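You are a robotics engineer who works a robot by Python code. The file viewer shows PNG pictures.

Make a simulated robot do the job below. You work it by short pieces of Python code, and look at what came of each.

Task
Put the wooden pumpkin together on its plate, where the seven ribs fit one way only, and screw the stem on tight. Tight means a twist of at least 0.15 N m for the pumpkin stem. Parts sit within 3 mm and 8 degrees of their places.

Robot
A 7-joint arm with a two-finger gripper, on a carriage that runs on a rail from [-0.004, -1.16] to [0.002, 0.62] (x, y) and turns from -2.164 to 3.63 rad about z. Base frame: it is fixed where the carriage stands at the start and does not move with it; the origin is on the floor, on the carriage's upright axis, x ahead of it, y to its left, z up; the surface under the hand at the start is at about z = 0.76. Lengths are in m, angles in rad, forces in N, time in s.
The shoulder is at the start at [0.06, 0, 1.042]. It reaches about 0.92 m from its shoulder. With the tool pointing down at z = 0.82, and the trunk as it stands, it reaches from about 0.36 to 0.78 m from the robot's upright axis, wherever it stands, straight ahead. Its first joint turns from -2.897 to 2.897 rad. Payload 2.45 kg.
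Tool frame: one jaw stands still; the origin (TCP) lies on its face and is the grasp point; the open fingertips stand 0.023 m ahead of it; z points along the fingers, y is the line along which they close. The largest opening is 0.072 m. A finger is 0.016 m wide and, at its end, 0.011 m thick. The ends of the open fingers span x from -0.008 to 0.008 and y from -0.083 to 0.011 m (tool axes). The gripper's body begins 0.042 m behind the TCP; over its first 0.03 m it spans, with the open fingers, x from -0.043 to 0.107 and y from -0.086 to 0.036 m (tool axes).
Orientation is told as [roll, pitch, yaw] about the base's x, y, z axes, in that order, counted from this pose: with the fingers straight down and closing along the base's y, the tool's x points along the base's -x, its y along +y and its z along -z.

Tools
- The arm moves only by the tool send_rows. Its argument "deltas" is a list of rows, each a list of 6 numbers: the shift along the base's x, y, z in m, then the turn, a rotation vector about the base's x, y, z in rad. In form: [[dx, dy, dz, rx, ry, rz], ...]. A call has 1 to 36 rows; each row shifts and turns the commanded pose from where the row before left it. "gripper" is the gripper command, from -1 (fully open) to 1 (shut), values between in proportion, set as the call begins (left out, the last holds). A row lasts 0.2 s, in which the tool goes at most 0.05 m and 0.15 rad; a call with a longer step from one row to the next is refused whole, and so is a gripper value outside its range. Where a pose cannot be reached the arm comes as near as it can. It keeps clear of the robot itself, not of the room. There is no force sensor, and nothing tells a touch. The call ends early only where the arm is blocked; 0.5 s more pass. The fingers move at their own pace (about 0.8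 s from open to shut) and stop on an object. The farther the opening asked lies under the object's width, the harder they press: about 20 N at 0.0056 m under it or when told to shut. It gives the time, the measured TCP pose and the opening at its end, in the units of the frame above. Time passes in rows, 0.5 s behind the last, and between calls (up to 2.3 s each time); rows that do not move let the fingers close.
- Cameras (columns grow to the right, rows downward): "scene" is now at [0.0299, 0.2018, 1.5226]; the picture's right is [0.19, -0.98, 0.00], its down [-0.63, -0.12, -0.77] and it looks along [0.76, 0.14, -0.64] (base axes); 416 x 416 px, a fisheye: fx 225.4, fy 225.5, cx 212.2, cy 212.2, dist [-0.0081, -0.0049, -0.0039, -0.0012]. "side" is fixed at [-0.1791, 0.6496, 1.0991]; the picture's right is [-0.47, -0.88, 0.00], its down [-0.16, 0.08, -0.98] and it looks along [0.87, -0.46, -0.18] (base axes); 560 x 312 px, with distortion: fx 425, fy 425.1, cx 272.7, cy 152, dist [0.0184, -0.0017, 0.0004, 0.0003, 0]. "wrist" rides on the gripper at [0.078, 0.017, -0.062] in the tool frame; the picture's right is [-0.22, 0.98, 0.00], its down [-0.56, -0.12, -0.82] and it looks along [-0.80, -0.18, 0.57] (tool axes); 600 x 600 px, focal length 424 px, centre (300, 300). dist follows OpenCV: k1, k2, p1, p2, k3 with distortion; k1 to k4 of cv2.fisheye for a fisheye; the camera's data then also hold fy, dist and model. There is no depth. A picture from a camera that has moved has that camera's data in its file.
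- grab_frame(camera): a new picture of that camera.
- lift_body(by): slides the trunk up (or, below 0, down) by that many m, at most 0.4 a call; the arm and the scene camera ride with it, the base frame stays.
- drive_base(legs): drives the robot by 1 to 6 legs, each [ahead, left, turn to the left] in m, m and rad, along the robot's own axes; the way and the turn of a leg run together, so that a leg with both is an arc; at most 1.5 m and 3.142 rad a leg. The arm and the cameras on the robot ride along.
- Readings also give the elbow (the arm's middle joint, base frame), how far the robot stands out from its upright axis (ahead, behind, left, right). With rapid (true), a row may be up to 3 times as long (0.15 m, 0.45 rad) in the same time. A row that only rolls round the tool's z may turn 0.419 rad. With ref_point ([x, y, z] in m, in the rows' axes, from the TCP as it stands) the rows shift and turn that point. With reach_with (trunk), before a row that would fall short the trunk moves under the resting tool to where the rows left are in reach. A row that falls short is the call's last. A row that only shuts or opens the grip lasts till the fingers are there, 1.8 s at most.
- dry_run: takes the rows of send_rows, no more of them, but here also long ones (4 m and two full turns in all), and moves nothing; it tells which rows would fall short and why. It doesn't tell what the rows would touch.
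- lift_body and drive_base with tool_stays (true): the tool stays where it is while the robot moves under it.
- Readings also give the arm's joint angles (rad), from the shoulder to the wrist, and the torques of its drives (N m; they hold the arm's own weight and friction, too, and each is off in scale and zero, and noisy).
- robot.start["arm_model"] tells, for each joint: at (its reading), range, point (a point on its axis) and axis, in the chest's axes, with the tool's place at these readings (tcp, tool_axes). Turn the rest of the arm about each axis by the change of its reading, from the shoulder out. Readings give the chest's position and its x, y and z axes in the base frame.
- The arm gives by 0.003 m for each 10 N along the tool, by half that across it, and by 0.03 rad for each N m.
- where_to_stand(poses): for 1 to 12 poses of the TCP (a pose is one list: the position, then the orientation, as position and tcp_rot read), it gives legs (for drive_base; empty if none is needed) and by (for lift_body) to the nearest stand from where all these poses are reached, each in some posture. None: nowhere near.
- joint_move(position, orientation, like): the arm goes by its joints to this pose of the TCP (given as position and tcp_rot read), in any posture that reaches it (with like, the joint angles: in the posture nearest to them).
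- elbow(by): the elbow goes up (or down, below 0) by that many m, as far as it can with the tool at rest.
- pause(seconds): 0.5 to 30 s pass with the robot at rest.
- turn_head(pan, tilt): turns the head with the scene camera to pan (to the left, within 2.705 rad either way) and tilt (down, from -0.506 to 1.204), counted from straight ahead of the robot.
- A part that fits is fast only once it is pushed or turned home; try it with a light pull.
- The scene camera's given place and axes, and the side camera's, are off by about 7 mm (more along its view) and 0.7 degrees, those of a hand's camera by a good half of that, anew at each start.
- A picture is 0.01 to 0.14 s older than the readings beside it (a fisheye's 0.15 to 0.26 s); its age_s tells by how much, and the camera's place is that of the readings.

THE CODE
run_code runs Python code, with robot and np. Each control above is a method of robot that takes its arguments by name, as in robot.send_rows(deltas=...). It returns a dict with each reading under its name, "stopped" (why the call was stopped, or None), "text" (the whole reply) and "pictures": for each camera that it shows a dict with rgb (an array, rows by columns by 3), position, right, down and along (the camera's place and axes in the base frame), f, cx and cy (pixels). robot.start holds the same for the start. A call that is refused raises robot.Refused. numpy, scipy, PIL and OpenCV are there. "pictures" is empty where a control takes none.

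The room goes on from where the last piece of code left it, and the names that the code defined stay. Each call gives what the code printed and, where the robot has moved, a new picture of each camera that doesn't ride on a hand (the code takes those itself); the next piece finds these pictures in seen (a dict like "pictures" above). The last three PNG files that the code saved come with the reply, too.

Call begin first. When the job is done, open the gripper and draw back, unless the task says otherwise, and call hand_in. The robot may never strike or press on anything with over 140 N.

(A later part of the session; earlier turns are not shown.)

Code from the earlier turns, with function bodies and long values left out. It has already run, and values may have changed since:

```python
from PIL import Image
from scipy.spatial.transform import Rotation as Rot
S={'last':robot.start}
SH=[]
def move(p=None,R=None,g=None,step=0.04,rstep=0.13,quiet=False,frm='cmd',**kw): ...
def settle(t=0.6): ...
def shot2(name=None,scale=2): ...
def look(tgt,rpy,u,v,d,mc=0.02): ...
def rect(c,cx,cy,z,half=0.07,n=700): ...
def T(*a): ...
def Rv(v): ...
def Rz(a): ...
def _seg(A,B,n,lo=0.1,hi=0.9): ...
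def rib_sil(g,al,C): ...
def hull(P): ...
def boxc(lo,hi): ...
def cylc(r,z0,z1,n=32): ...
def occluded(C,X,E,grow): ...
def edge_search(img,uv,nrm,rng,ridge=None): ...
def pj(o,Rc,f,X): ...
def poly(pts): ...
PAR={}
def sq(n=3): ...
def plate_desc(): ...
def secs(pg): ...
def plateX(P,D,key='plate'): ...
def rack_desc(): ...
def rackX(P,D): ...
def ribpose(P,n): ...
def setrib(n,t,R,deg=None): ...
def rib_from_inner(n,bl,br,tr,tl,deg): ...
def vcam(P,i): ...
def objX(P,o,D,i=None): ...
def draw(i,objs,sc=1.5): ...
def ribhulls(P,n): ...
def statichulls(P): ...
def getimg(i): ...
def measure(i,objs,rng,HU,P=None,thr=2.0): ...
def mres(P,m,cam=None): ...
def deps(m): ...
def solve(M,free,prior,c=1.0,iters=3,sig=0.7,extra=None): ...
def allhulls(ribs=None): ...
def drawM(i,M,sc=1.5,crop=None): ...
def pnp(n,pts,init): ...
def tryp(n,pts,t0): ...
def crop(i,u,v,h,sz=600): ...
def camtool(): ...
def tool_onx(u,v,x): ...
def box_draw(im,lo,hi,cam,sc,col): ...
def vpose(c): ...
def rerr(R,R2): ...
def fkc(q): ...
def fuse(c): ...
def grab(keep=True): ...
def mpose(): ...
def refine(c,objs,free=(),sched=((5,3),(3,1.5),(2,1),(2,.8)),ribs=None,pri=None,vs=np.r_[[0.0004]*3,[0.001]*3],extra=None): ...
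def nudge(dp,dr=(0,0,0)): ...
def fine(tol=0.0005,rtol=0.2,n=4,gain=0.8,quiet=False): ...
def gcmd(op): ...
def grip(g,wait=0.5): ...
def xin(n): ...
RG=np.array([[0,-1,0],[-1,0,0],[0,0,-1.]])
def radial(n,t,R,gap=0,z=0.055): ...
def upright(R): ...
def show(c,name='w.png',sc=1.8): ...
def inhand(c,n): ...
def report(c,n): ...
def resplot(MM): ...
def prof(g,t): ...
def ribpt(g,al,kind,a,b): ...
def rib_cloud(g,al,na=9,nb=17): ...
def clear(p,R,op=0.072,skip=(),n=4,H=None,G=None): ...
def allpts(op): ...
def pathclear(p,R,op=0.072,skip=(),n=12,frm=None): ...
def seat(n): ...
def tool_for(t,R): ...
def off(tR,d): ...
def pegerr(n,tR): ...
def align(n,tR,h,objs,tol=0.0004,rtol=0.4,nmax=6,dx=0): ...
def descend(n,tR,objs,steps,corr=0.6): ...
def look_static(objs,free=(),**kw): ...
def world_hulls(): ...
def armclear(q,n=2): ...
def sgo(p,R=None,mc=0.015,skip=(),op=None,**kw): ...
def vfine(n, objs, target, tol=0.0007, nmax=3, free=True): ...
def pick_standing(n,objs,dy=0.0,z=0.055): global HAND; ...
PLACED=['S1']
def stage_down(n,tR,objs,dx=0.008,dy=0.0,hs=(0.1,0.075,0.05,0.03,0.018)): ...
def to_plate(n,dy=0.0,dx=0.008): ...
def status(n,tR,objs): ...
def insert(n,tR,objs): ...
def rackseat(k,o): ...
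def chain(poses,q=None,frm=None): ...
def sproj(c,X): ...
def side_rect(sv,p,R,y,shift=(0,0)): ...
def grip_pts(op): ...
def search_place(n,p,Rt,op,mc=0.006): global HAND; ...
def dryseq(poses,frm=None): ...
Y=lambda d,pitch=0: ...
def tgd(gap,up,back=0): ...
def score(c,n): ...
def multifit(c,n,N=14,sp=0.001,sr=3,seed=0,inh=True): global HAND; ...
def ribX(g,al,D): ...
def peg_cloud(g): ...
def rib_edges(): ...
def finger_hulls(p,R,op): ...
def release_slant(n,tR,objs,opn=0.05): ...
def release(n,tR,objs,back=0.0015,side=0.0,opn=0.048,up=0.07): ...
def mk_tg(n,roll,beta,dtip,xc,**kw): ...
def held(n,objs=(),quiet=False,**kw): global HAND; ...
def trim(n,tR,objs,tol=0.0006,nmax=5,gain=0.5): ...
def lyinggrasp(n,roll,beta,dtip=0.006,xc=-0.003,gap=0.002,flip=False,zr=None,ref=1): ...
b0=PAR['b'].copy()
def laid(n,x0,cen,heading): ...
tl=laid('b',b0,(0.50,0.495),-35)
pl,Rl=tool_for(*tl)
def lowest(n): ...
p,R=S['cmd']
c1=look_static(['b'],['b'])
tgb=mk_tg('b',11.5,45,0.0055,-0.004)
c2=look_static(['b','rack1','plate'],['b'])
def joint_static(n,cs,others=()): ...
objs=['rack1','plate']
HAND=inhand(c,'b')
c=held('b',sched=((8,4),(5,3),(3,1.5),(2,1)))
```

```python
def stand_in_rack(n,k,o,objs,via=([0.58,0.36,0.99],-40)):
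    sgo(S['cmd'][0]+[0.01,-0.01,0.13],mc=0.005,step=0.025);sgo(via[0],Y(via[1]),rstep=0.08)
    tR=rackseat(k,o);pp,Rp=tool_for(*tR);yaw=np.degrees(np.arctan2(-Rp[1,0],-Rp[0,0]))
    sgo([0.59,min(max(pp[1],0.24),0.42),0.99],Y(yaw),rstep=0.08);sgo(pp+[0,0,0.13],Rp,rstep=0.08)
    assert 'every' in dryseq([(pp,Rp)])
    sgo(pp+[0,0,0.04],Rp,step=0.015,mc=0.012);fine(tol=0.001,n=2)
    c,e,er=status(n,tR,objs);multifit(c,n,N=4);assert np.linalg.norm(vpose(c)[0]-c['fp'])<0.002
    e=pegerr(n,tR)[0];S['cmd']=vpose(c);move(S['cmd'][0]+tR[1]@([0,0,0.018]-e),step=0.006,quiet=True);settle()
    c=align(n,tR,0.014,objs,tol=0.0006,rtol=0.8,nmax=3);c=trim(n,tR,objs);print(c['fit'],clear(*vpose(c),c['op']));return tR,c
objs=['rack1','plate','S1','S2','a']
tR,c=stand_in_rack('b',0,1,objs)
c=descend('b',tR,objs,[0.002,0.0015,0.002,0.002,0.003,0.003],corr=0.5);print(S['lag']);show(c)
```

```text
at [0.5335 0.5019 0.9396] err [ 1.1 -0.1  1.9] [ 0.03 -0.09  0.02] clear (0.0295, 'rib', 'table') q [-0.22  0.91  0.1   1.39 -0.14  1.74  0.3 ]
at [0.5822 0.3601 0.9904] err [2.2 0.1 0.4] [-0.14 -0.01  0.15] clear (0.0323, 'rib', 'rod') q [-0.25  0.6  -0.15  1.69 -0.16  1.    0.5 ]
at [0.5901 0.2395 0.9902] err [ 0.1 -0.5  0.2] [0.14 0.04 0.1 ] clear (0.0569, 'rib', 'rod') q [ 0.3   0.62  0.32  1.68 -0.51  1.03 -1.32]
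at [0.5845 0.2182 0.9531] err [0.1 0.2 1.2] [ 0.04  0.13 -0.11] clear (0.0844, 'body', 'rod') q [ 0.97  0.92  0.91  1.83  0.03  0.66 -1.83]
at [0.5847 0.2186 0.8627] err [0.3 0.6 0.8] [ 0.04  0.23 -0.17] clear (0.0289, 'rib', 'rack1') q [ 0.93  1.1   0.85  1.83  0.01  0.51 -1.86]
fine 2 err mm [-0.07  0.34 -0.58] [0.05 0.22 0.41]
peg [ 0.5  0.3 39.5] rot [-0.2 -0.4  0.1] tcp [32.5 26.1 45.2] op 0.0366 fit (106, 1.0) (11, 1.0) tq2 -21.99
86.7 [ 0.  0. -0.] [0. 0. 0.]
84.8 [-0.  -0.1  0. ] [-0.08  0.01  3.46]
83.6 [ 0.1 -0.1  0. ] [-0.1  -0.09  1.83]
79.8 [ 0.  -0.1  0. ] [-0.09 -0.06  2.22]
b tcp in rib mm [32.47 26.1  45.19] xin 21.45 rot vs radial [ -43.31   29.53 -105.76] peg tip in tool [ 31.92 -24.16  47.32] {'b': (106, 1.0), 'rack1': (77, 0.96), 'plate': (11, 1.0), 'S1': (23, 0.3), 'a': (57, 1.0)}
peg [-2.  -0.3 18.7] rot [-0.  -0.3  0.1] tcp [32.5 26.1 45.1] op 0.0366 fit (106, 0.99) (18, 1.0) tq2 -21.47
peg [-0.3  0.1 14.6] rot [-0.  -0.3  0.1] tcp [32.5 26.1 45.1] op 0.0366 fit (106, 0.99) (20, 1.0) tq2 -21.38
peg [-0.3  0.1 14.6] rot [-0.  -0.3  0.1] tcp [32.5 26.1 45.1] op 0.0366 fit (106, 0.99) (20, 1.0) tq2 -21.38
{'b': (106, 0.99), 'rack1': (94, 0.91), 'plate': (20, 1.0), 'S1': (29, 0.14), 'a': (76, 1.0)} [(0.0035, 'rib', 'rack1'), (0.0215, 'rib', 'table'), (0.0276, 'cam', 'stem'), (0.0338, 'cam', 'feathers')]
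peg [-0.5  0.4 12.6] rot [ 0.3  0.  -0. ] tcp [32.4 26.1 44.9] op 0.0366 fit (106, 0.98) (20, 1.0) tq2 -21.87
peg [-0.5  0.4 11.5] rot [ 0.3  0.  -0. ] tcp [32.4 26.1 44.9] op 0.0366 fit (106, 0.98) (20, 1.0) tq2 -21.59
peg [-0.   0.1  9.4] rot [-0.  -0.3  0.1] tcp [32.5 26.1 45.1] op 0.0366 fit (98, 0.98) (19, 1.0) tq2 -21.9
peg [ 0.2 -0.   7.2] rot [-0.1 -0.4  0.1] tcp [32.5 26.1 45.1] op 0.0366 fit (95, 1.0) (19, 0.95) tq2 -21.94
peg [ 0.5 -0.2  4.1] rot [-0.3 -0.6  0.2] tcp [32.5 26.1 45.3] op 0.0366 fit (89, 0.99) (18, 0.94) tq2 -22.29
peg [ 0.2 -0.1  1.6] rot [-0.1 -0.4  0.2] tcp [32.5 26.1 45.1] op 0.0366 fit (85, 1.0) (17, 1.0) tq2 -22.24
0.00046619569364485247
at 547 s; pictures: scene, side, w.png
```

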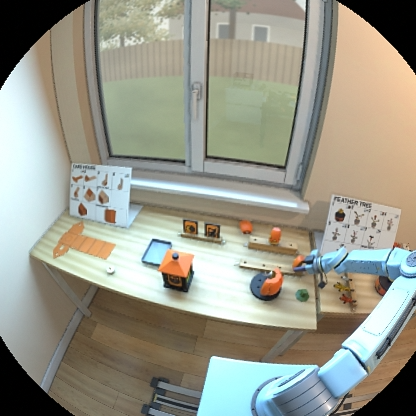

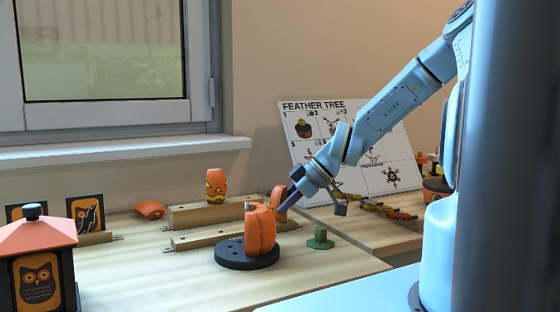

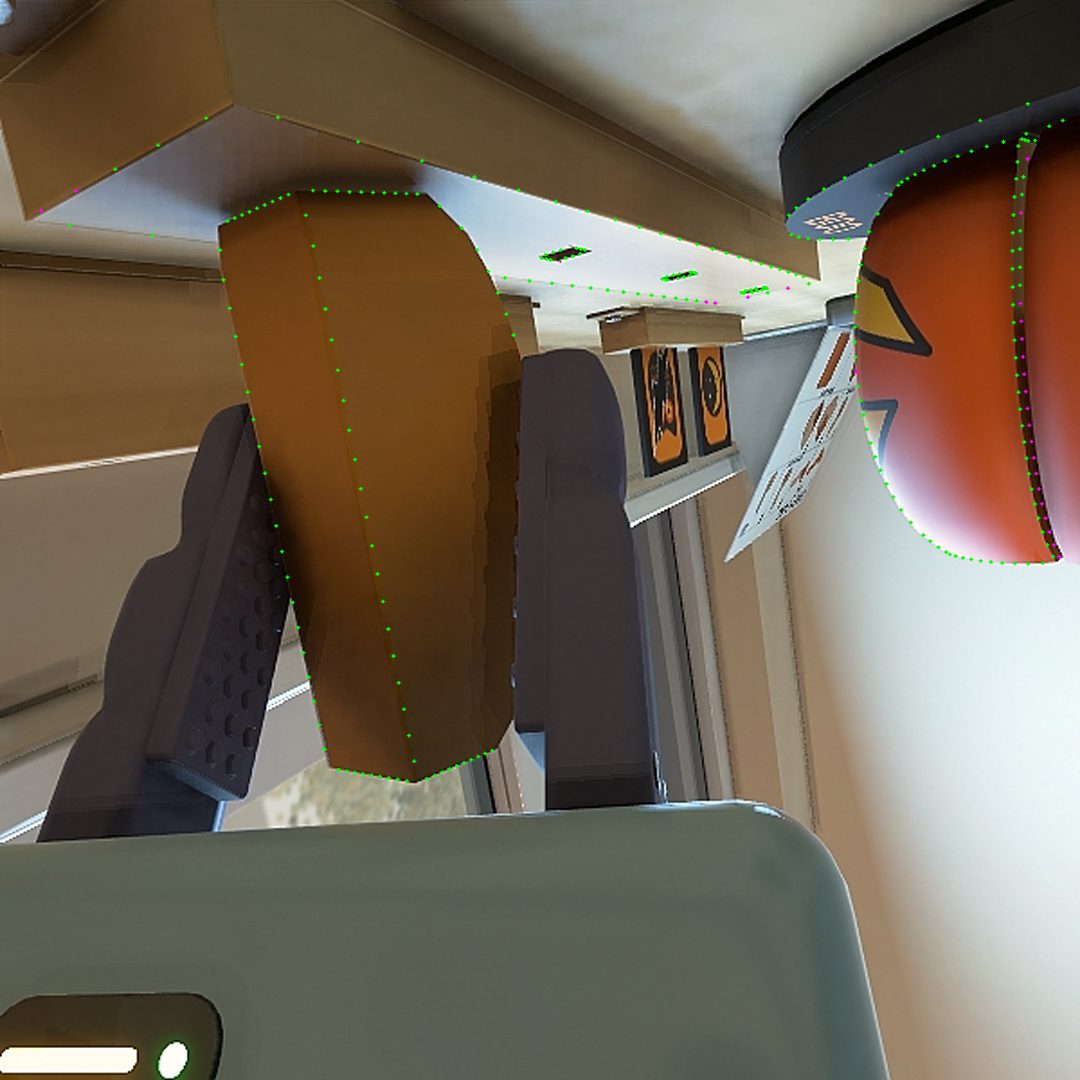

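```python
nudge([0,0,-0.0014]);c,e,er=status('b',tR,objs);S['cmd']=vpose(c)
c=release_slant('b',tR,objs,opn=0.054)
setrib('b',*tR);p,Rg=radial('b',*tR,0.004)
sgo([0.6,0.23,0.98],Y(30),rstep=0.1);sgo([0.6,0.23,0.98],Y(-80));sgo(p+[0,0,0.13],Rg)
c=pick_standing('b',['rack1','plate','S1','a'],dy=0.0)
S['H0']=('b',HAND)
p=S['cmd'][0].copy();p[2]=0.975;sgo(p,mc=0.004,step=0.02)
sgo([0.58,0.28,0.975],Y(-70),rstep=0.12);sgo([0.57,0.34,0.975],Y(40),rstep=0.12)
tR,objs,c=to_plate('b',dy=0.0,dx=0.005)
c=align('b',tR,0.014,objs,tol=0.0007,nmax=3);c=trim('b',tR,objs);show(c);print(clear(*vpose(c),0.034),c['fit'])
```

```text
peg [ 0.3 -0.2  0.1] rot [-0.2 -0.4  0.2] tcp [32.5 26.1 45.2] op 0.0366 fit (85, 1.0) (17, 1.0) tq2 -21.61
opening 0.0534
at [0.565  0.1798 0.8636] err [ 0.1  0.2 -0.9] [-0.05  0.09 -0.06] clear (0.0033, 'fix', 'b') q [ 1.02  1.1   0.85  1.84 -0.05  0.58 -1.91]
stands: peg err [-0.5  0.2  0.1] [0.1 0.3 0.5] {'b': (106, 0.98), 'rack1': (79, 0.97), 'plate': (16, 1.0), 'S1': (47, 0.55), 'S2': (59, 0.98), 'a': (74, 0.97)}
at [0.5645 0.1808 0.9645] err [-0.3  1.2  0. ] [-0.13  0.02 -0.06] clear (0.0271, 'mov', 'b') q [ 1.07  0.91  0.94  1.84 -0.04  0.74 -1.86]
at [0.5992 0.2317 0.9812] err [-0.8  1.7  1.2] [-0.34 -0.29 -0.09] clear (0.0759, 'cam', 'b') q [ 0.18  0.63  0.13  1.66 -0.38  1.   -0.78]
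at [0.6    0.2322 0.9788] err [-0.   2.2 -1.2] [-0.14  0.1   0.04] clear (0.0866, 'mov', 'rod') q [-0.16  0.67 -0.38  1.65  0.02  1.03  0.8 ]
at [0.6123 0.2049 0.9627] err [1.8 2.2 0.7] [ 0.18 -0.17  0.23] clear (0.0704, 'mov', 'rod') q [-0.37  0.86 -0.85  1.6   0.4   1.2   2.12]
at [0.611 0.204 0.893] err [ 0.5  1.3 -1. ] [ 0.21 -0.17  0.33] clear (0.0159, 'fix', 'b') q [-0.34  0.96 -0.79  1.64  0.55  1.06  2.09]
 tool err (tool axes) [-0.03 -0.88  0.9 ] [ 0.2  -0.16 -1.48] {'b': (152, 1.0), 'rack1': (36, 0.97), 'plate': (55, 0.98), 'S1': (73, 0.97), 'a': (69, 1.0)}
 tool err (tool axes) [0.23 0.06 0.78] [ 0.18 -0.18 -0.42] {'b': (153, 0.96), 'rack1': (36, 0.92), 'plate': (51, 0.98), 'S1': (71, 0.96), 'a': (66, 0.98)}
at [0.6097 0.2036 0.832 ] err [-1.5  1.1 -0.3] [0.11 0.32 0.04] clear (0.0039, 'fix', 'b') q [-0.3   1.05 -0.72  1.64  0.65  0.96  2.05]
 tool err (tool axes) [-1.24  3.51  0.53] [ 0.09  0.33 -0.22] {'b': (135, 0.95), 'rack1': (31, 0.94), 'plate': (3, 1.0), 'S1': (13, 0.85), 'a': (30, 1.0)}
 tool err (tool axes) [ 0.24  1.1  -0.46] [-0.27 -0.16  0.01] {'b': (112, 0.96), 'rack1': (29, 0.97), 'plate': (5, 1.0), 'S1': (18, 0.89), 'a': (31, 1.0)}
 tool err (tool axes) [-0.75 -1.49 -0.28] [ 0.26 -0.1   1.9 ] {'b': (100, 0.76), 'rack1': (31, 0.97), 'plate': (7, 0.86), 'S1': (22, 0.91), 'a': (33, 1.0)}
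 tool err (tool axes) [1.46 1.39 0.46] [-0.41  0.2  -1.45] {'b': (124, 0.97), 'rack1': (30, 0.9), 'plate': (5, 1.0), 'S1': (13, 0.77), 'a': (33, 1.0)}
opening 0.0435
opening 0.0345
b tcp in rib mm [20.39 -1.58 54.82] xin 21.45 rot vs radial [ 1.81  0.15 -4.47] peg tip in tool [ -2.5  -14.85  65.41] {'b': (76, 0.63), 'rack1': (30, 1.0), 'plate': (49, 1.0), 'S1': (13, 0.85)}
b tcp in rib mm [20.27 -2.59 55.48] xin 21.45 rot vs radial [ 1.82  0.74 -7.44] peg tip in tool [ -3.55 -14.76  66.1 ] {'b': (88, 0.72), 'rack1': (44, 0.98), 'plate': (51, 1.0), 'S1': (12, 1.0), 'a': (19, 1.0)}
rib z 0.7954501847450888
at [0.6125 0.2061 0.975 ] err [ 0.1  0.5 -0. ] [0.27 0.   0.05] clear (0.0187, 'rib', 'rack1') q [-0.38  0.85 -0.87  1.59  0.37  1.24  2.12]
at [0.5798 0.2818 0.9751] err [-0.2  1.8  0.1] [-0.08  0.31 -0.13] clear (0.0414, 'rib', 'rod') q [-0.24  0.62 -0.34  1.74  0.01  0.97  0.75]
at [0.5704 0.3404 0.9761] err [0.4 0.4 1.1] [-0.46 -0.09 -0.21] clear (0.0414, 'rib', 'rod') q [ 0.    0.59  0.16  1.76 -0.38  0.93 -0.7 ]
at [0.5704 0.3404 0.9762] err [0.4 0.4 1.2] [-0.46 -0.09 -0.24] clear (0.0414, 'rib', 'rod') q [ 0.    0.59  0.16  1.76 -0.38  0.93 -0.7 ]
at [0.5307 0.3639 0.9615] err [0.7 1.8 0. ] [ 0.42 -0.25 -0.25] clear (0.0305, 'rib', 'rod') q [ 0.24  0.62  0.57  1.89 -0.7   0.92 -2.02]
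fine 2 err mm [ 0.33 -0.51  0.11] [-0.17  0.09 -0.28]
peg [  4.4  -0.4 129.6] rot [ 0.   0.3 -0.3] tcp [20.3 -2.6 55.5] op 0.034 fit (79, 0.78) (37, 1.0) tq2 -18.16
peg [ 4.9  0.4 98.3] rot [ 0.1  0.4 -0.2] tcp [20.3 -2.6 55.4] op 0.034 fit (84, 0.73) (46, 1.0) tq2 -18.67
peg [ 4.7 -0.2 77.3] rot [ 0.   0.3 -0.3] tcp [20.2 -2.6 55.5] op 0.034 fit (87, 0.71) (52, 0.98) tq2 -19.04
peg [ 6.2 -0.3 49.4] rot [-0.   0.2 -0.4] tcp [20.2 -2.6 55.4] op 0.034 fit (87, 0.79) (49, 1.0) tq2 -19.59
peg [ 5.7 -0.1 30.2] rot [-0.1  0.2 -0.4] tcp [20.2 -2.6 55.5] op 0.034 fit (86, 0.78) (50, 1.0) tq2 -20.26
peg [ 4.9  0.8 17.9] rot [-0.1  0.3 -0.4] tcp [20.3 -2.6 55.5] op 0.034 fit (87, 0.77) (42, 1.0) tq2 -21.28
peg [ 4.9  0.8 17.9] rot [-0.1  0.3 -0.4] tcp [20.3 -2.6 55.5] op 0.034 fit (88, 0.68) (42, 1.0) tq2 -21.28
peg [ 1.1  0.1 13.9] rot [ 0.3 -0.   0.1] tcp [20.3 -2.5 55.5] op 0.034 fit (91, 0.78) (22, 1.0) tq2 -20.66
peg [-0.7 -0.6 13.5] rot [-0.1 -0.1  0. ] tcp [20.3 -2.6 55.5] op 0.034 fit (83, 0.75) (19, 0.84) tq2 -20.43
peg [-0.1  0.2 13.3] rot [-0.2 -0.   0. ] tcp [20.3 -2.5 55.5] op 0.034 fit (89, 0.79) (20, 0.85) tq2 -20.35
peg [-0.1  0.2 13.3] rot [-0.2 -0.   0. ] tcp [20.3 -2.5 55.5] op 0.034 fit (90, 0.73) (20, 0.85) tq2 -20.35
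[(0.0012, 'fix', 'rod'), (0.0023, 'rib', 'plate'), (0.0144, 'fix', 'a'), (0.017, 'rib', 'rod')] {'b': (90, 0.73), 'plate': (20, 0.85), 'rack1': (10, 0.8), 'S1': (36, 0.47), 'S3': (41, 0.95), 'd': (21, 0.95), 'a': (60, 1.0)}
at 608 s; pictures: scene, side, w.png
```

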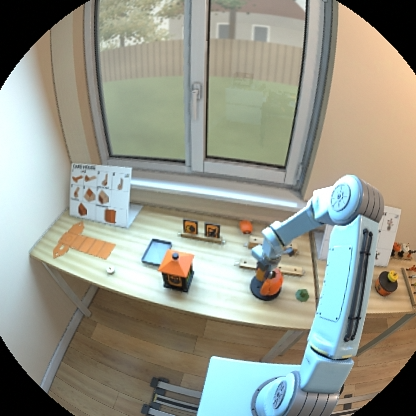

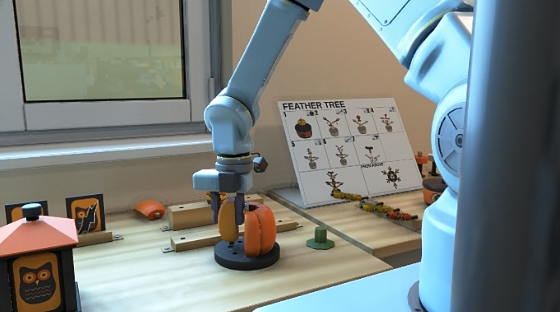

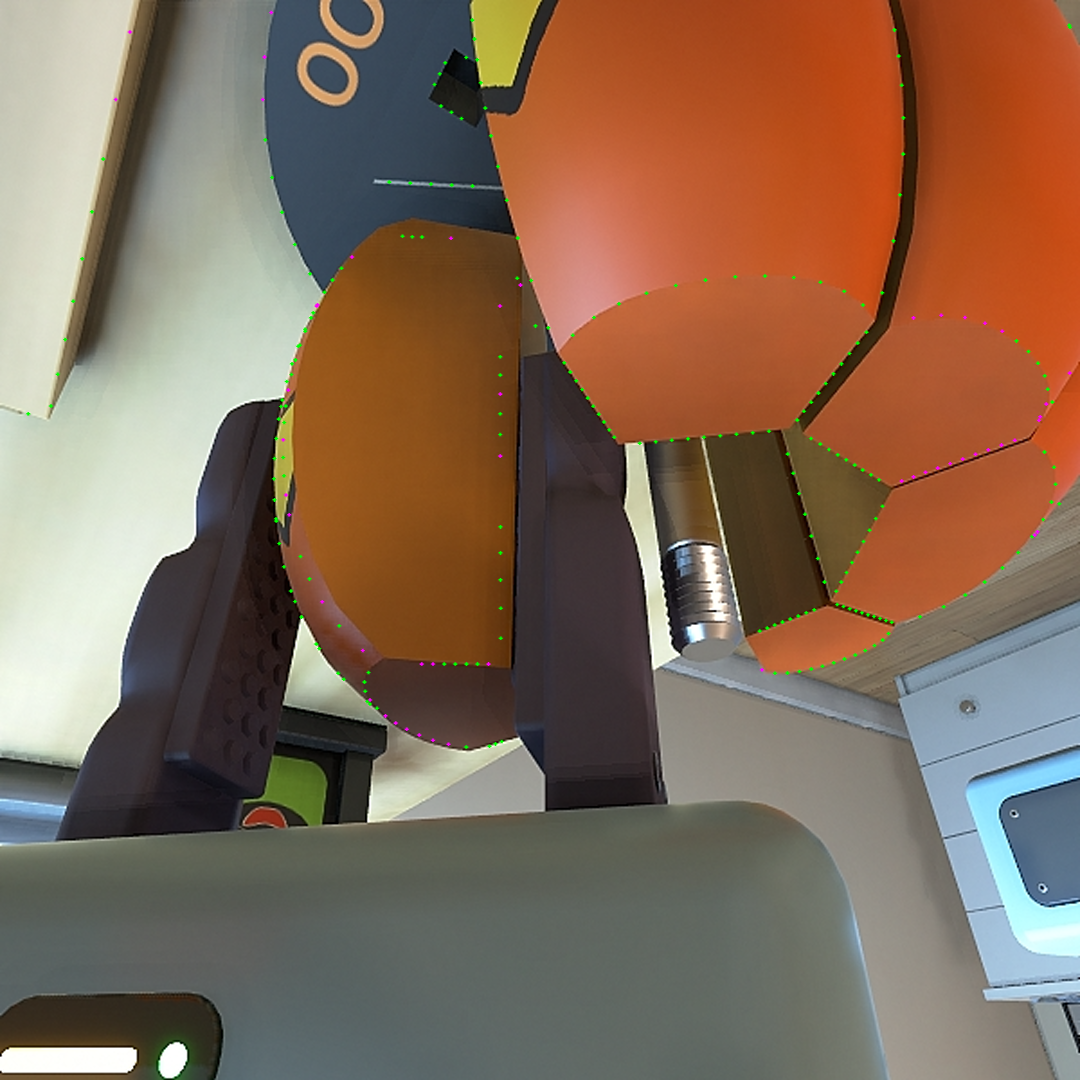

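```python
def nominal_hand(n,dy=0,z=0.055): return -RG.T@np.array([xin(n)+0.00035,dy,z]),RG.T
nudge([0,0,0.005])
cands=[i for i in range(len(SH)-16,len(SH)) if SH[i].get('op',1)<0.036 and 'fit' in SH[i] and 'b' in SH[i]['fit']];print(cands,[round(SH[i]['fp'][2],3) for i in cands])
S['H0']=None
for i in cands[1:4]:
    c=SH[i];H=nominal_hand('b');p,R=vpose(c);setrib('b',p+R@H[0],R@H[1]);multifit(c,'b',N=5,sr=1.5)
S['H0']=('b',HAND);ca=c
c,e,er=status('b',tR,objs)
Image.fromarray(np.hstack([drawM(c['id'],c['M'],1.5)])).save('w.png')
```

```text
[242, 243, 244, 245, 246, 247, 248, 249, 250, 251, 252, 253, 254] [np.float64(0.831), np.float64(0.852), np.float64(0.962), np.float64(0.93), np.float64(0.909), np.float64(0.881), np.float64(0.862), np.float64(0.849), np.float64(0.849), np.float64(0.846), np.float64(0.846), np.float64(0.845), np.float64(0.845)]
89.1 [-0. -0.  0.] [0. 0. 0.]
89.1 [-0. -0. -0.] [-0.  0.  0.]
89.1 [-0. -0.  0.] [ 0.  0. -0.]
89.1 [-0. -0.  0.] [0. 0. 0.]
89.1 [-0. -0.  0.] [-0.  0.  0.]
b tcp in rib mm [21.75 -1.66 54.12] xin 21.45 rot vs radial [ 0.13  0.1  -0.53] peg tip in tool [ -1.66 -11.71  65.12] {'b': (88, 0.72), 'rack1': (44, 0.98), 'plate': (51, 1.0), 'S1': (12, 1.0), 'a': (19, 1.0)}
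90.0 [-0. -0.  0.] [0. 0. 0.]
90.0 [-0. -0.  0.] [0. 0. 0.]
90.0 [-0. -0.  0.] [0. 0. 0.]
90.0 [-0. -0.  0.] [ 0.  0. -0.]
90.0 [0. 0. 0.] [ 0.  0. -0.]
b tcp in rib mm [21.72 -1.65 54.08] xin 21.45 rot vs radial [-0.03  0.05 -0.39] peg tip in tool [ -1.67 -11.55  65.11] {'b': (79, 0.78), 'plate': (37, 1.0), 'rack1': (23, 1.0), 'S3': (61, 0.98), 'd': (55, 1.0)}
90.2 [0. 0. 0.] [0. 0. 0.]
90.2 [-0.  0. -0.] [-0. -0. -0.]
90.2 [-0.  0. -0.] [-0. -0. -0.]
90.2 [-0. -0.  0.] [ 0.  0. -0.]
90.1 [ 0.  0. -0.] [-0. -0.  0.]
b tcp in rib mm [21.73 -1.65 54.08] xin 21.45 rot vs radial [-0.03  0.06 -0.41] peg tip in tool [ -1.67 -11.54  65.12] {'b': (84, 0.73), 'plate': (46, 1.0), 'rack1': (22, 1.0), 'S1': (22, 1.0), 'S3': (70, 0.99), 'd': (55, 0.95), 'a': (13, 0.0)}
peg [-4.  -0.7 20.1] rot [ 0.5  1.8 -7. ] tcp [21.7 -1.6 54.1] op 0.034 fit (97, 0.95) (21, 0.9) tq2 -19.79
at 609 s; pictures: scene, side, w.png
```

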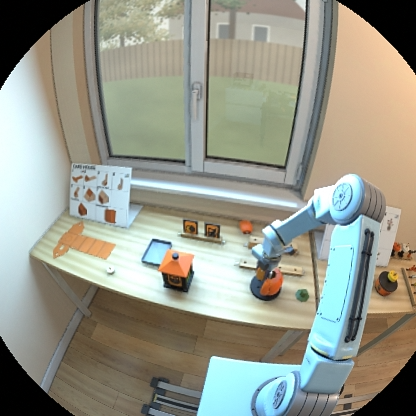

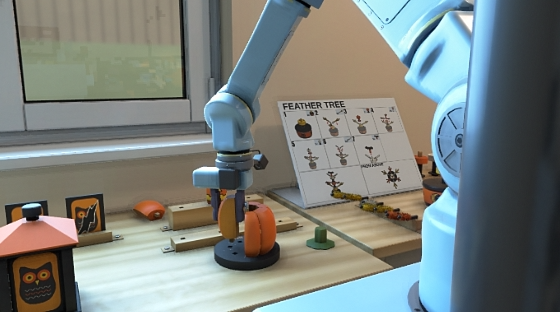

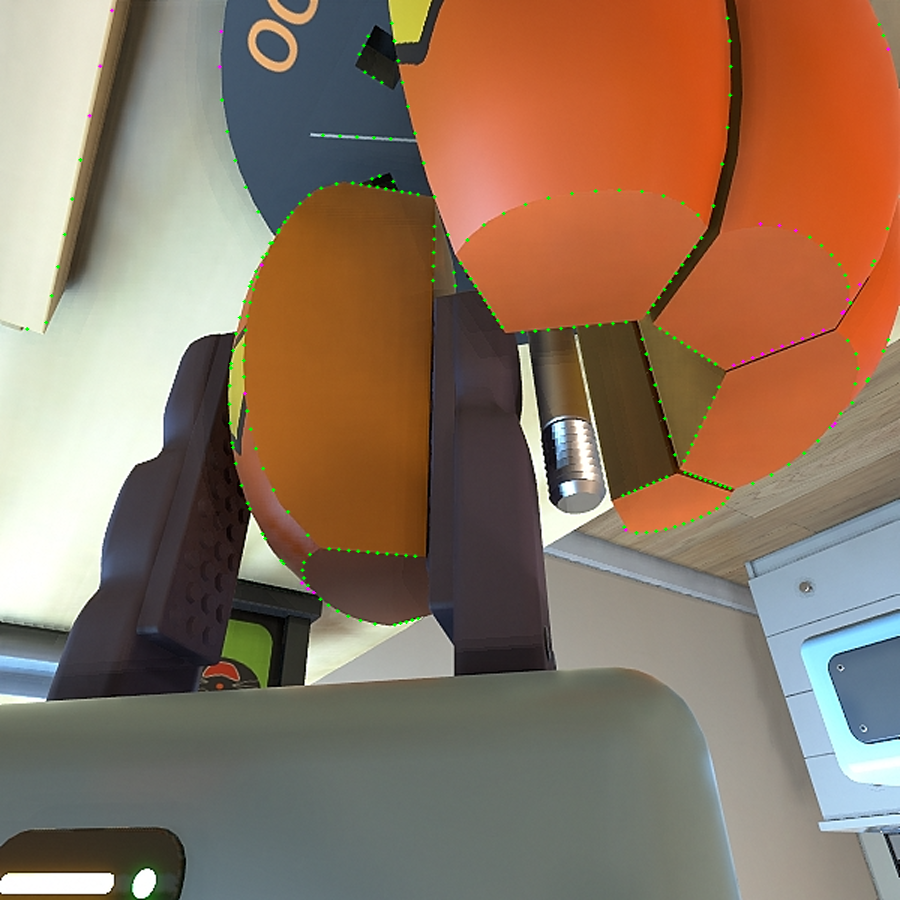

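```python
objs=['plate','rack1','S3','d','a']
S['cmd']=vpose(c);p,R=tool_for(*off(tR,[0.001,0,0.018]));print(pathclear(p,R,0.034))
move(p,R,step=0.002,rstep=0.03,quiet=True);settle()
c=align('b',tR,0.014,objs,tol=0.0007,nmax=3);c=trim('b',tR,objs);print(c['fit'])
assert c['fit']['b'][1]>0.88
ok,c=insert('b',tR,objs);print(ok);show(c)
```

```text
(0.0009, 'fix', 'rod')
peg [ 0.6  0.1 18.1] rot [ 0.1  0.  -0.3] tcp [21.7 -1.6 54.1] op 0.034 fit (109, 0.94) (39, 1.0) tq2 -20.36
peg [ 1.2 -0.5 14.8] rot [0.1 0.1 0.2] tcp [21.7 -1.6 54.1] op 0.034 fit (109, 0.94) (33, 1.0) tq2 -20.69
peg [-0.8 -0.1 14.6] rot [0.1 0.1 0.2] tcp [21.7 -1.6 54.1] op 0.034 fit (109, 0.94) (33, 1.0) tq2 -20.44
peg [ 0.7 -0.1 14.5] rot [0.1 0.  0.2] tcp [21.7 -1.6 54.1] op 0.034 fit (109, 0.94) (33, 1.0) tq2 -20.39
peg [ 0.7 -0.  14.5] rot [0.1 0.  0.2] tcp [21.7 -1.6 54.1] op 0.034 fit (109, 0.94) (33, 1.0) tq2 -20.39
peg [ 0.7 -0.  14.5] rot [0.1 0.  0.2] tcp [21.7 -1.6 54.1] op 0.034 fit (109, 0.94) (33, 1.0) tq2 -20.23
peg [-0.  -0.8 15.4] rot [0.1 0.1 0.3] tcp [21.7 -1.6 54.1] op 0.034 fit (109, 0.94) (32, 1.0) tq2 -19.96
peg [-0.  -0.8 15.4] rot [0.1 0.1 0.3] tcp [21.7 -1.6 54.1] op 0.034 fit (109, 0.94) (32, 1.0) tq2 -20.62
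peg [-0.  -0.8 15.4] rot [0.1 0.1 0.3] tcp [21.7 -1.6 54.1] op 0.034 fit (109, 0.94) (32, 1.0) tq2 -20.67
peg [-0.1  0.6 15.2] rot [0.  0.1 0.2] tcp [21.7 -1.6 54.1] op 0.034 fit (109, 0.94) (36, 1.0) tq2 -19.96
{'b': (109, 0.94), 'plate': (36, 1.0), 'rack1': (8, 1.0), 'S3': (39, 0.97), 'd': (16, 1.0), 'a': (63, 0.98)}
peg [-0.2  0.6 13.5] rot [0.1 0.1 0.2] tcp [21.7 -1.6 54.1] op 0.034 fit (109, 0.94) (33, 1.0) tq2 -20.13
peg [-0.2  0.6 11.4] rot [0.1 0.1 0.2] tcp [21.7 -1.6 54.1] op 0.034 fit (109, 0.94) (29, 1.0) tq2 -20.14
peg [-0.1  0.5  9.3] rot [0.1 0.1 0.2] tcp [21.7 -1.6 54.1] op 0.034 fit (109, 0.94) (26, 0.85) tq2 -20.72
peg [ 0.4 -0.1  6. ] rot [0.2 0.2 0.2] tcp [21.7 -1.6 54.1] op 0.034 fit (109, 0.95) (26, 0.85) tq2 -21.06
peg [-0.1 -0.2  3.1] rot [ 0.1 -0.1  0.3] tcp [21.7 -1.6 54.1] op 0.034 fit (108, 0.94) (25, 1.0) tq2 -20.79
peg [-0.2 -0.1  0. ] rot [ 0.1 -0.   0.2] tcp [21.7 -1.6 54. ] op 0.034 fit (109, 0.96) (26, 0.81) tq2 -19.09
True
at 624 s; pictures: scene, side, w.png
```

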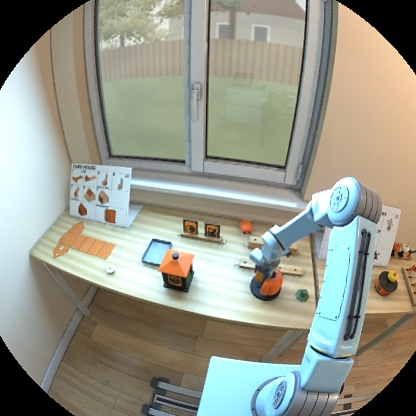

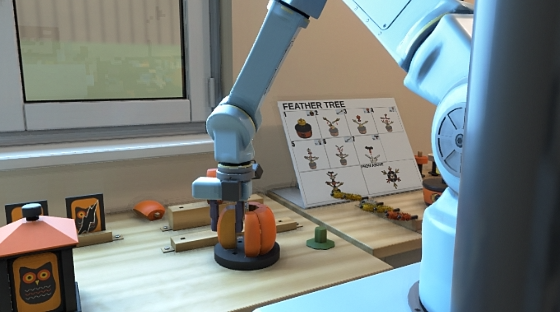

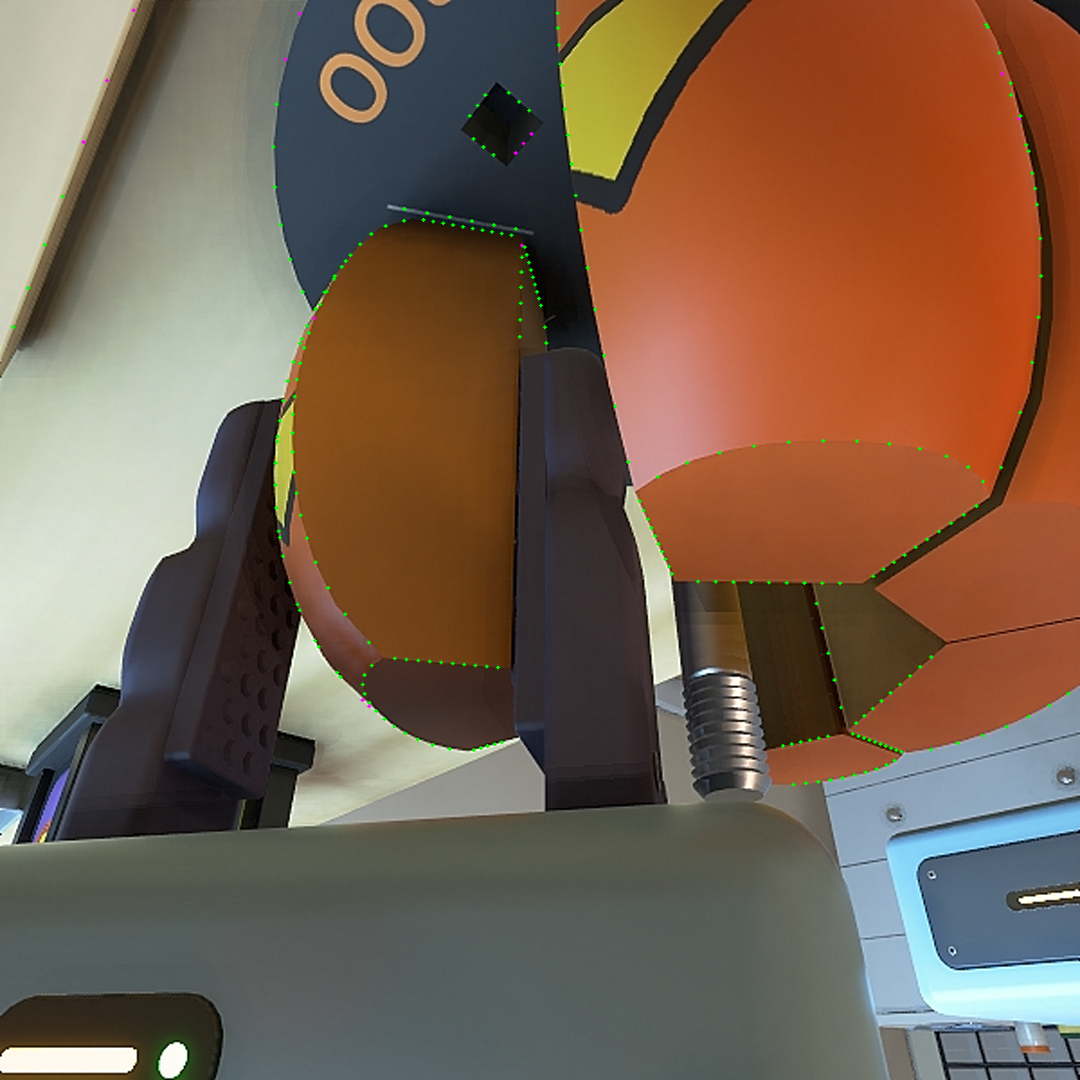

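```python
c=release('b',tR,objs,back=0.001);PLACED.append('b');setrib('b',*tR);S['H0']=None
def pick_standing(n,objs,dy=0.0,z=0.055):
    global HAND
    def tg(gap,up=0):
        t,R=ribpose(PAR,n);t=t+R@[PAR['g'][8],0,0];R=upright(R);t=t-R@[PAR['g'][8],0,0];p,Rg=radial(n,t,R,gap,z+up);return p+R[:,1]*dy,Rg
    sgo(*tg(0.004,0.062),mc=0.008,step=0.02)
    vfine(n,objs,lambda:tg(0.004,0.062),tol=0.0012,nmax=2)
    sgo(*tg(0.004),mc=0.002,step=0.008)
    c=vfine(n,objs,lambda:tg(0.0004),nmax=2,tol=0.0009,free=False)
    grip(gcmd(0.045),0.5);grip(1);S['held']=n
    move(S['cmd'][0]+[0,0,0.02],step=0.003,quiet=True);settle()
    HAND=nominal_hand(n,dy,z);c=held(n,objs,quiet=True);H=nominal_hand(n,dy,z);p,R=vpose(c);setrib(n,p+R@H[0],R@H[1]);multifit(c,n,N=5,sr=1.5)
    assert np.abs(rerr(HAND[1],RG.T)).max()<2
    S['H0']=(n,HAND);print('rib z',ribpose(PAR,n)[0][2]);return c
sgo(S['cmd'][0]+[0,0,0.04],mc=0.01);sgo([0.6,0.34,0.98],Y(30),g=gcmd(0.056))
t,R=ribpose(PAR,'S2');p,Rg=radial('S2',t,upright(R),0.004);sgo(p+[-0.01,0,0.11],Rg)
c=pick_standing('S2',['rack1','plate','a']);show(c)
```

```text
opening 0.048
gap 1.31 peg err [ 0.14 -0.06  0.03] [-0.03 -0.11  0.1 ] [(0.0012, 'fix', 'b'), (0.0013, 'fix', 'rod'), (0.0055, 'body', 'rod')]
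after: peg err [ 0.07 -0.13  0.02] [-0.05 -0.11  0.41] {'b': (139, 0.98), 'plate': (27, 1.0), 'rack1': (12, 1.0), 'S3': (60, 0.98), 'd': (25, 0.96), 'a': (50, 1.0)}
at [0.5244 0.3595 0.9602] err [-1.9  1.1  0.1] [-0.02  0.17  0.17] clear (0.0321, 'fix', 'rod') q [ 0.29  0.61  0.61  1.93 -0.73  0.88 -2.11]
at [0.6007 0.3395 0.9797] err [ 0.7 -0.5 -0.3] [ 0.29 -0.07  0.21] clear (0.0671, 'fix', 'rod') q [-0.01  0.64  0.13  1.64 -0.37  1.   -0.6 ]
at [0.7328 0.3281 0.9689] err [ 0.3 -0.2 -0.2] [ 0.03 -0.18  0.12] clear (0.0588, 'fix', 'S2') q [-0.23  1.01 -0.41  0.96 -0.05  1.45  1.04]
at [0.7441 0.3255 0.9189] err [ 1.6 -2.7 -2.1] [ 0.09 -0.08  0.2 ] clear (0.0159, 'fix', 'S2') q [-0.21  1.1  -0.39  0.93 -0.01  1.38  1.06]
 tool err (tool axes) [-2.77  1.55  2.04] [ 0.08 -0.08  0.26] {'S2': (156, 0.97), 'rack1': (55, 1.0)}
 tool err (tool axes) [-0.02 -0.63 -0.5 ] [ 0.03 -0.11 -0.25] {'S2': (152, 0.99), 'rack1': (56, 1.0)}
at [0.742  0.3282 0.8603] err [-0.5 -0.2  1.2] [-0.   -0.07  0.17] clear (0.0035, 'fix', 'S2') q [-0.22  1.17 -0.37  0.96  0.04  1.26  1.1 ]
 tool err (tool axes) [ 0.43  3.18 -0.65] [ 0.01 -0.08  0.2 ] {'S2': (130, 0.99), 'rack1': (28, 1.0)}
 tool err (tool axes) [ 0.67  0.45 -0.53] [ 0.05 -0.06  0.22] {'S2': (121, 0.97), 'rack1': (33, 1.0)}
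opening 0.0451
opening 0.0349
102.1 [-0. -0. -0.] [0. 0. 0.]
102.1 [-0. -0.  0.] [-0.  0.  0.]
102.1 [-0. -0. -0.] [ 0. -0.  0.]
102.1 [-0. -0. -0.] [ 0. -0.  0.]
102.1 [-0. -0. -0.] [ 0. -0.  0.]
S2 tcp in rib mm [20.99 -0.64 55.47] xin 20.6 rot vs radial [ 0.22 -0.11 -0.22] peg tip in tool [ -0.82 -12.58  66.44] {'S2': (119, 0.96), 'rack1': (25, 1.0)}
rib z 0.8239989557862877
at 652 s; pictures: scene, side, w.png
```

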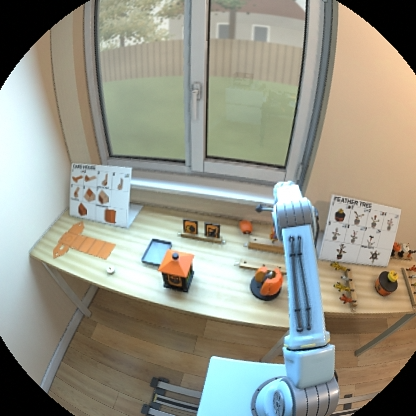

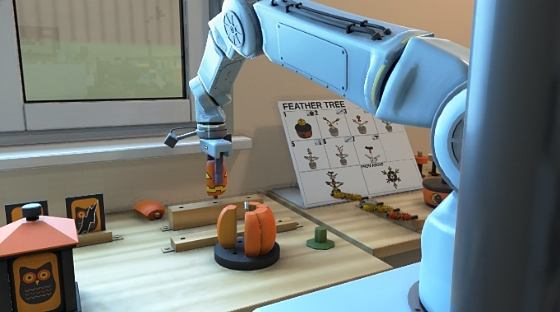

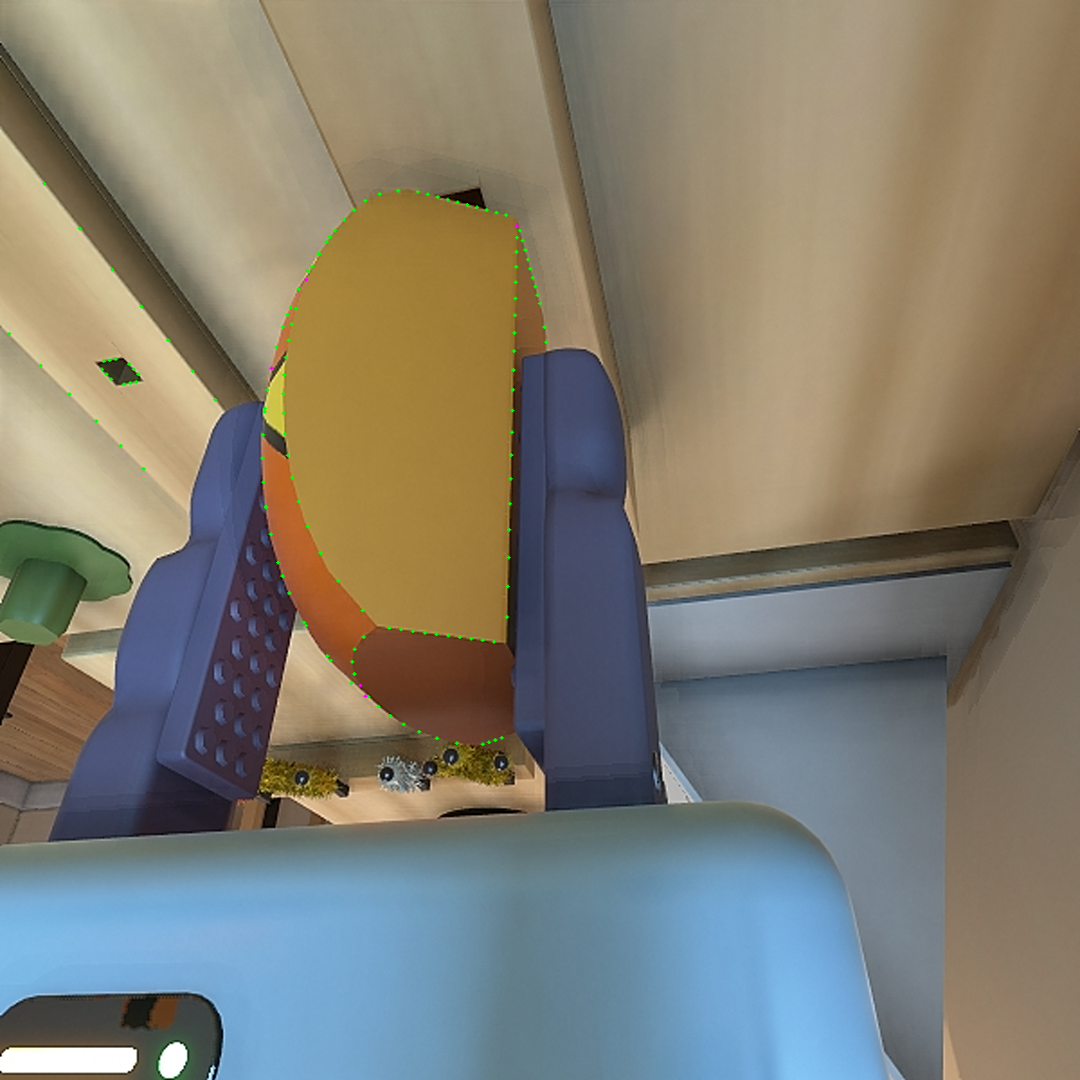

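```python
p=S['cmd'][0].copy();p[2]=0.975;sgo(p,mc=0.004,step=0.02)
sgo([0.6,0.34,0.975],Y(0),rstep=0.12)
n='S2';tR=seat(n);objs=['plate','rack1']+PLACED
sgo(*tool_for(*off(tR,[0.007,0,0.13])),step=0.03,rstep=0.1);fine(tol=0.001,rtol=0.3,n=2)
def seatprior(n):
    t,R=seat(n);cur=PAR[n].copy()
    def fn(P):
        t2,R2=ribpose(P,n);pk=np.array([PAR['g'][8],0,0])
        return np.r_[(t2+R2@pk-t-R@pk)/[0.0003,0.0003,0.0001],Rot.from_matrix(R.T@R2).as_rotvec()/[0.005,0.005,0.02]]
    return ([n],fn)
def update_placed(cs):
    pr={n:(None,np.r_[[0.002]*3,[0.05]*3]) for n in PLACED}
    for c in cs: pr['v%d'%c['id']]=(np.zeros(6),np.r_[[0.0004]*3,[0.001]*3])
    for rng,c_ in((4,2),(3,1.5),(2,1),(2,.8)):
        M=[]
        for c in cs:
            HU=allhulls();HU['fing']=finger_hulls(*vpose(c),c['op']);c['M']=measure(c['id'],PLACED+['plate','rack1'],rng,HU);M+=c['M']
        solve(M,list(pr),pr,c=c_,iters=2,extra=[seatprior(n) for n in PLACED])
    for n in PLACED: e,er=pegerr(n,seat(n));print(n,np.round(e*1000,1),np.round(np.degrees(er),1),end=' | ')
    print()
c,e,er=status(n,tR,objs);update_placed([c]);assert np.linalg.norm(vpose(c)[0]-c['fp'])<0.002
c=stage_down(n,tR,objs,0.007,0.0)
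c=align(n,tR,0.015,objs,dx=0.003,tol=0.0008,nmax=2)
c=align(n,tR,0.014,objs,tol=0.0007,nmax=2);c=trim(n,tR,objs);show(c);print(clear(*vpose(c),0.035),c['fit'],(vpose(c)[0]-c['fp'])*1000)
```

```text
at [0.7391 0.3284 0.9726] err [-0.3 -0.6 -2.4] [-0.03 -0.03 -0.49] clear (0.0169, 'rib', 'rack2') q [-0.22  1.03 -0.41  0.91 -0.07  1.49  1.04]
at [0.6007 0.339  0.9748] err [ 0.7 -1.  -0.2] [-0.16 -0.06 -0.39] clear (0.0407, 'rib', 'rod') q [-0.11  0.65 -0.01  1.65 -0.26  0.99 -0.15]
at [0.5416 0.3438 0.9621] err [0.8 0.5 0.6] [ 0.09 -0.16 -0.46] clear (0.0305, 'rib', 'rod') q [ 0.16  0.59  0.39  1.88 -0.55  0.86 -1.38]
fine 1 err mm [0.36 0.94 0.84] [ 0.13 -0.24  0.02]
peg [  6.9   1.  129.8] rot [ 0.1 -0.2 -0.1] tcp [21.  -0.6 55.5] op 0.0349 fit (118, 0.97) (22, 1.0) tq2 -18.53
S1 [-0.  0.  0.] [-0. -0. -0.] | S3 [-0.  0. -0.] [-0.1 -0.1 -0.1] | d [ 0.1 -0.   0. ] [-0.1  0.1  0. ] | a [0.1 0.1 0. ] [-0.2  0.1  0. ] | b [ 0.1 -0.2  0. ] [0.  0.  0.4] | 
peg [  5.7   0.  101.8] rot [ 0.2 -0.1 -0.1] tcp [21.  -0.6 55.5] op 0.0349 fit (120, 0.97) (19, 1.0) tq2 -19.55
peg [ 7.3 -0.3 73.4] rot [ 0.1 -0.1  0. ] tcp [21.  -0.6 55.5] op 0.0349 fit (120, 0.97) (18, 1.0) tq2 -19.62
peg [ 6.8 -0.3 51.5] rot [ 0.1 -0.1  0. ] tcp [21.  -0.6 55.5] op 0.0349 fit (94, 0.98) (11, 1.0) tq2 -20.62
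peg [ 7.   0.6 28.8] rot [ 0.2 -0.1  0. ] tcp [20.9 -0.7 55.5] op 0.0349 fit (83, 0.95) (7, 1.0) tq2 -21.15
peg [ 6.5  0.9 18.5] rot [ 0.1 -0.1  0. ] tcp [20.9 -0.7 55.5] op 0.0349 fit (77, 0.97) (4, 1.0) tq2 -20.92
peg [ 6.5  0.9 18.5] rot [ 0.1 -0.1  0. ] tcp [20.9 -0.7 55.5] op 0.0349 fit (77, 0.97) (4, 1.0) tq2 -20.92
peg [ 3.7 -0.5 15.4] rot [ 0.1 -0.1  0. ] tcp [20.9 -0.7 55.5] op 0.0349 fit (72, 0.99) (4, 1.0) tq2 -20.82
peg [ 3.7 -0.5 15.4] rot [ 0.1 -0.1  0. ] tcp [20.9 -0.7 55.5] op 0.0349 fit (72, 0.99) (4, 1.0) tq2 -20.82
peg [ 1.2 -1.  14.2] rot [ 0.1 -0.2  0. ] tcp [20.9 -0.7 55.5] op 0.0349 fit (66, 0.98) (3, 1.0) tq2 -20.63
peg [ 0.  -0.3 15.1] rot [ 0.1 -0.2  0. ] tcp [20.9 -0.6 55.5] op 0.0349 fit (62, 0.98) (3, 1.0) tq2 -19.85
peg [ 0.  -0.3 15.1] rot [ 0.1 -0.2  0. ] tcp [20.9 -0.6 55.5] op 0.0349 fit (62, 0.98) (3, 1.0) tq2 -19.85
[(0.0004, 'rib', 'a'), (0.001, 'rib', 'b'), (0.0021, 'fix', 'rod'), (0.0023, 'fix', 'a')] {'S2': (62, 0.98), 'plate': (3, 1.0), 'rack1': (22, 0.95), 'S1': (43, 0.95), 'S3': (34, 0.94), 'd': (40, 0.93), 'a': (68, 0.84)} [ 0.178  -0.3856 -0.3403]
at 673 s; pictures: scene, side, w.png
```

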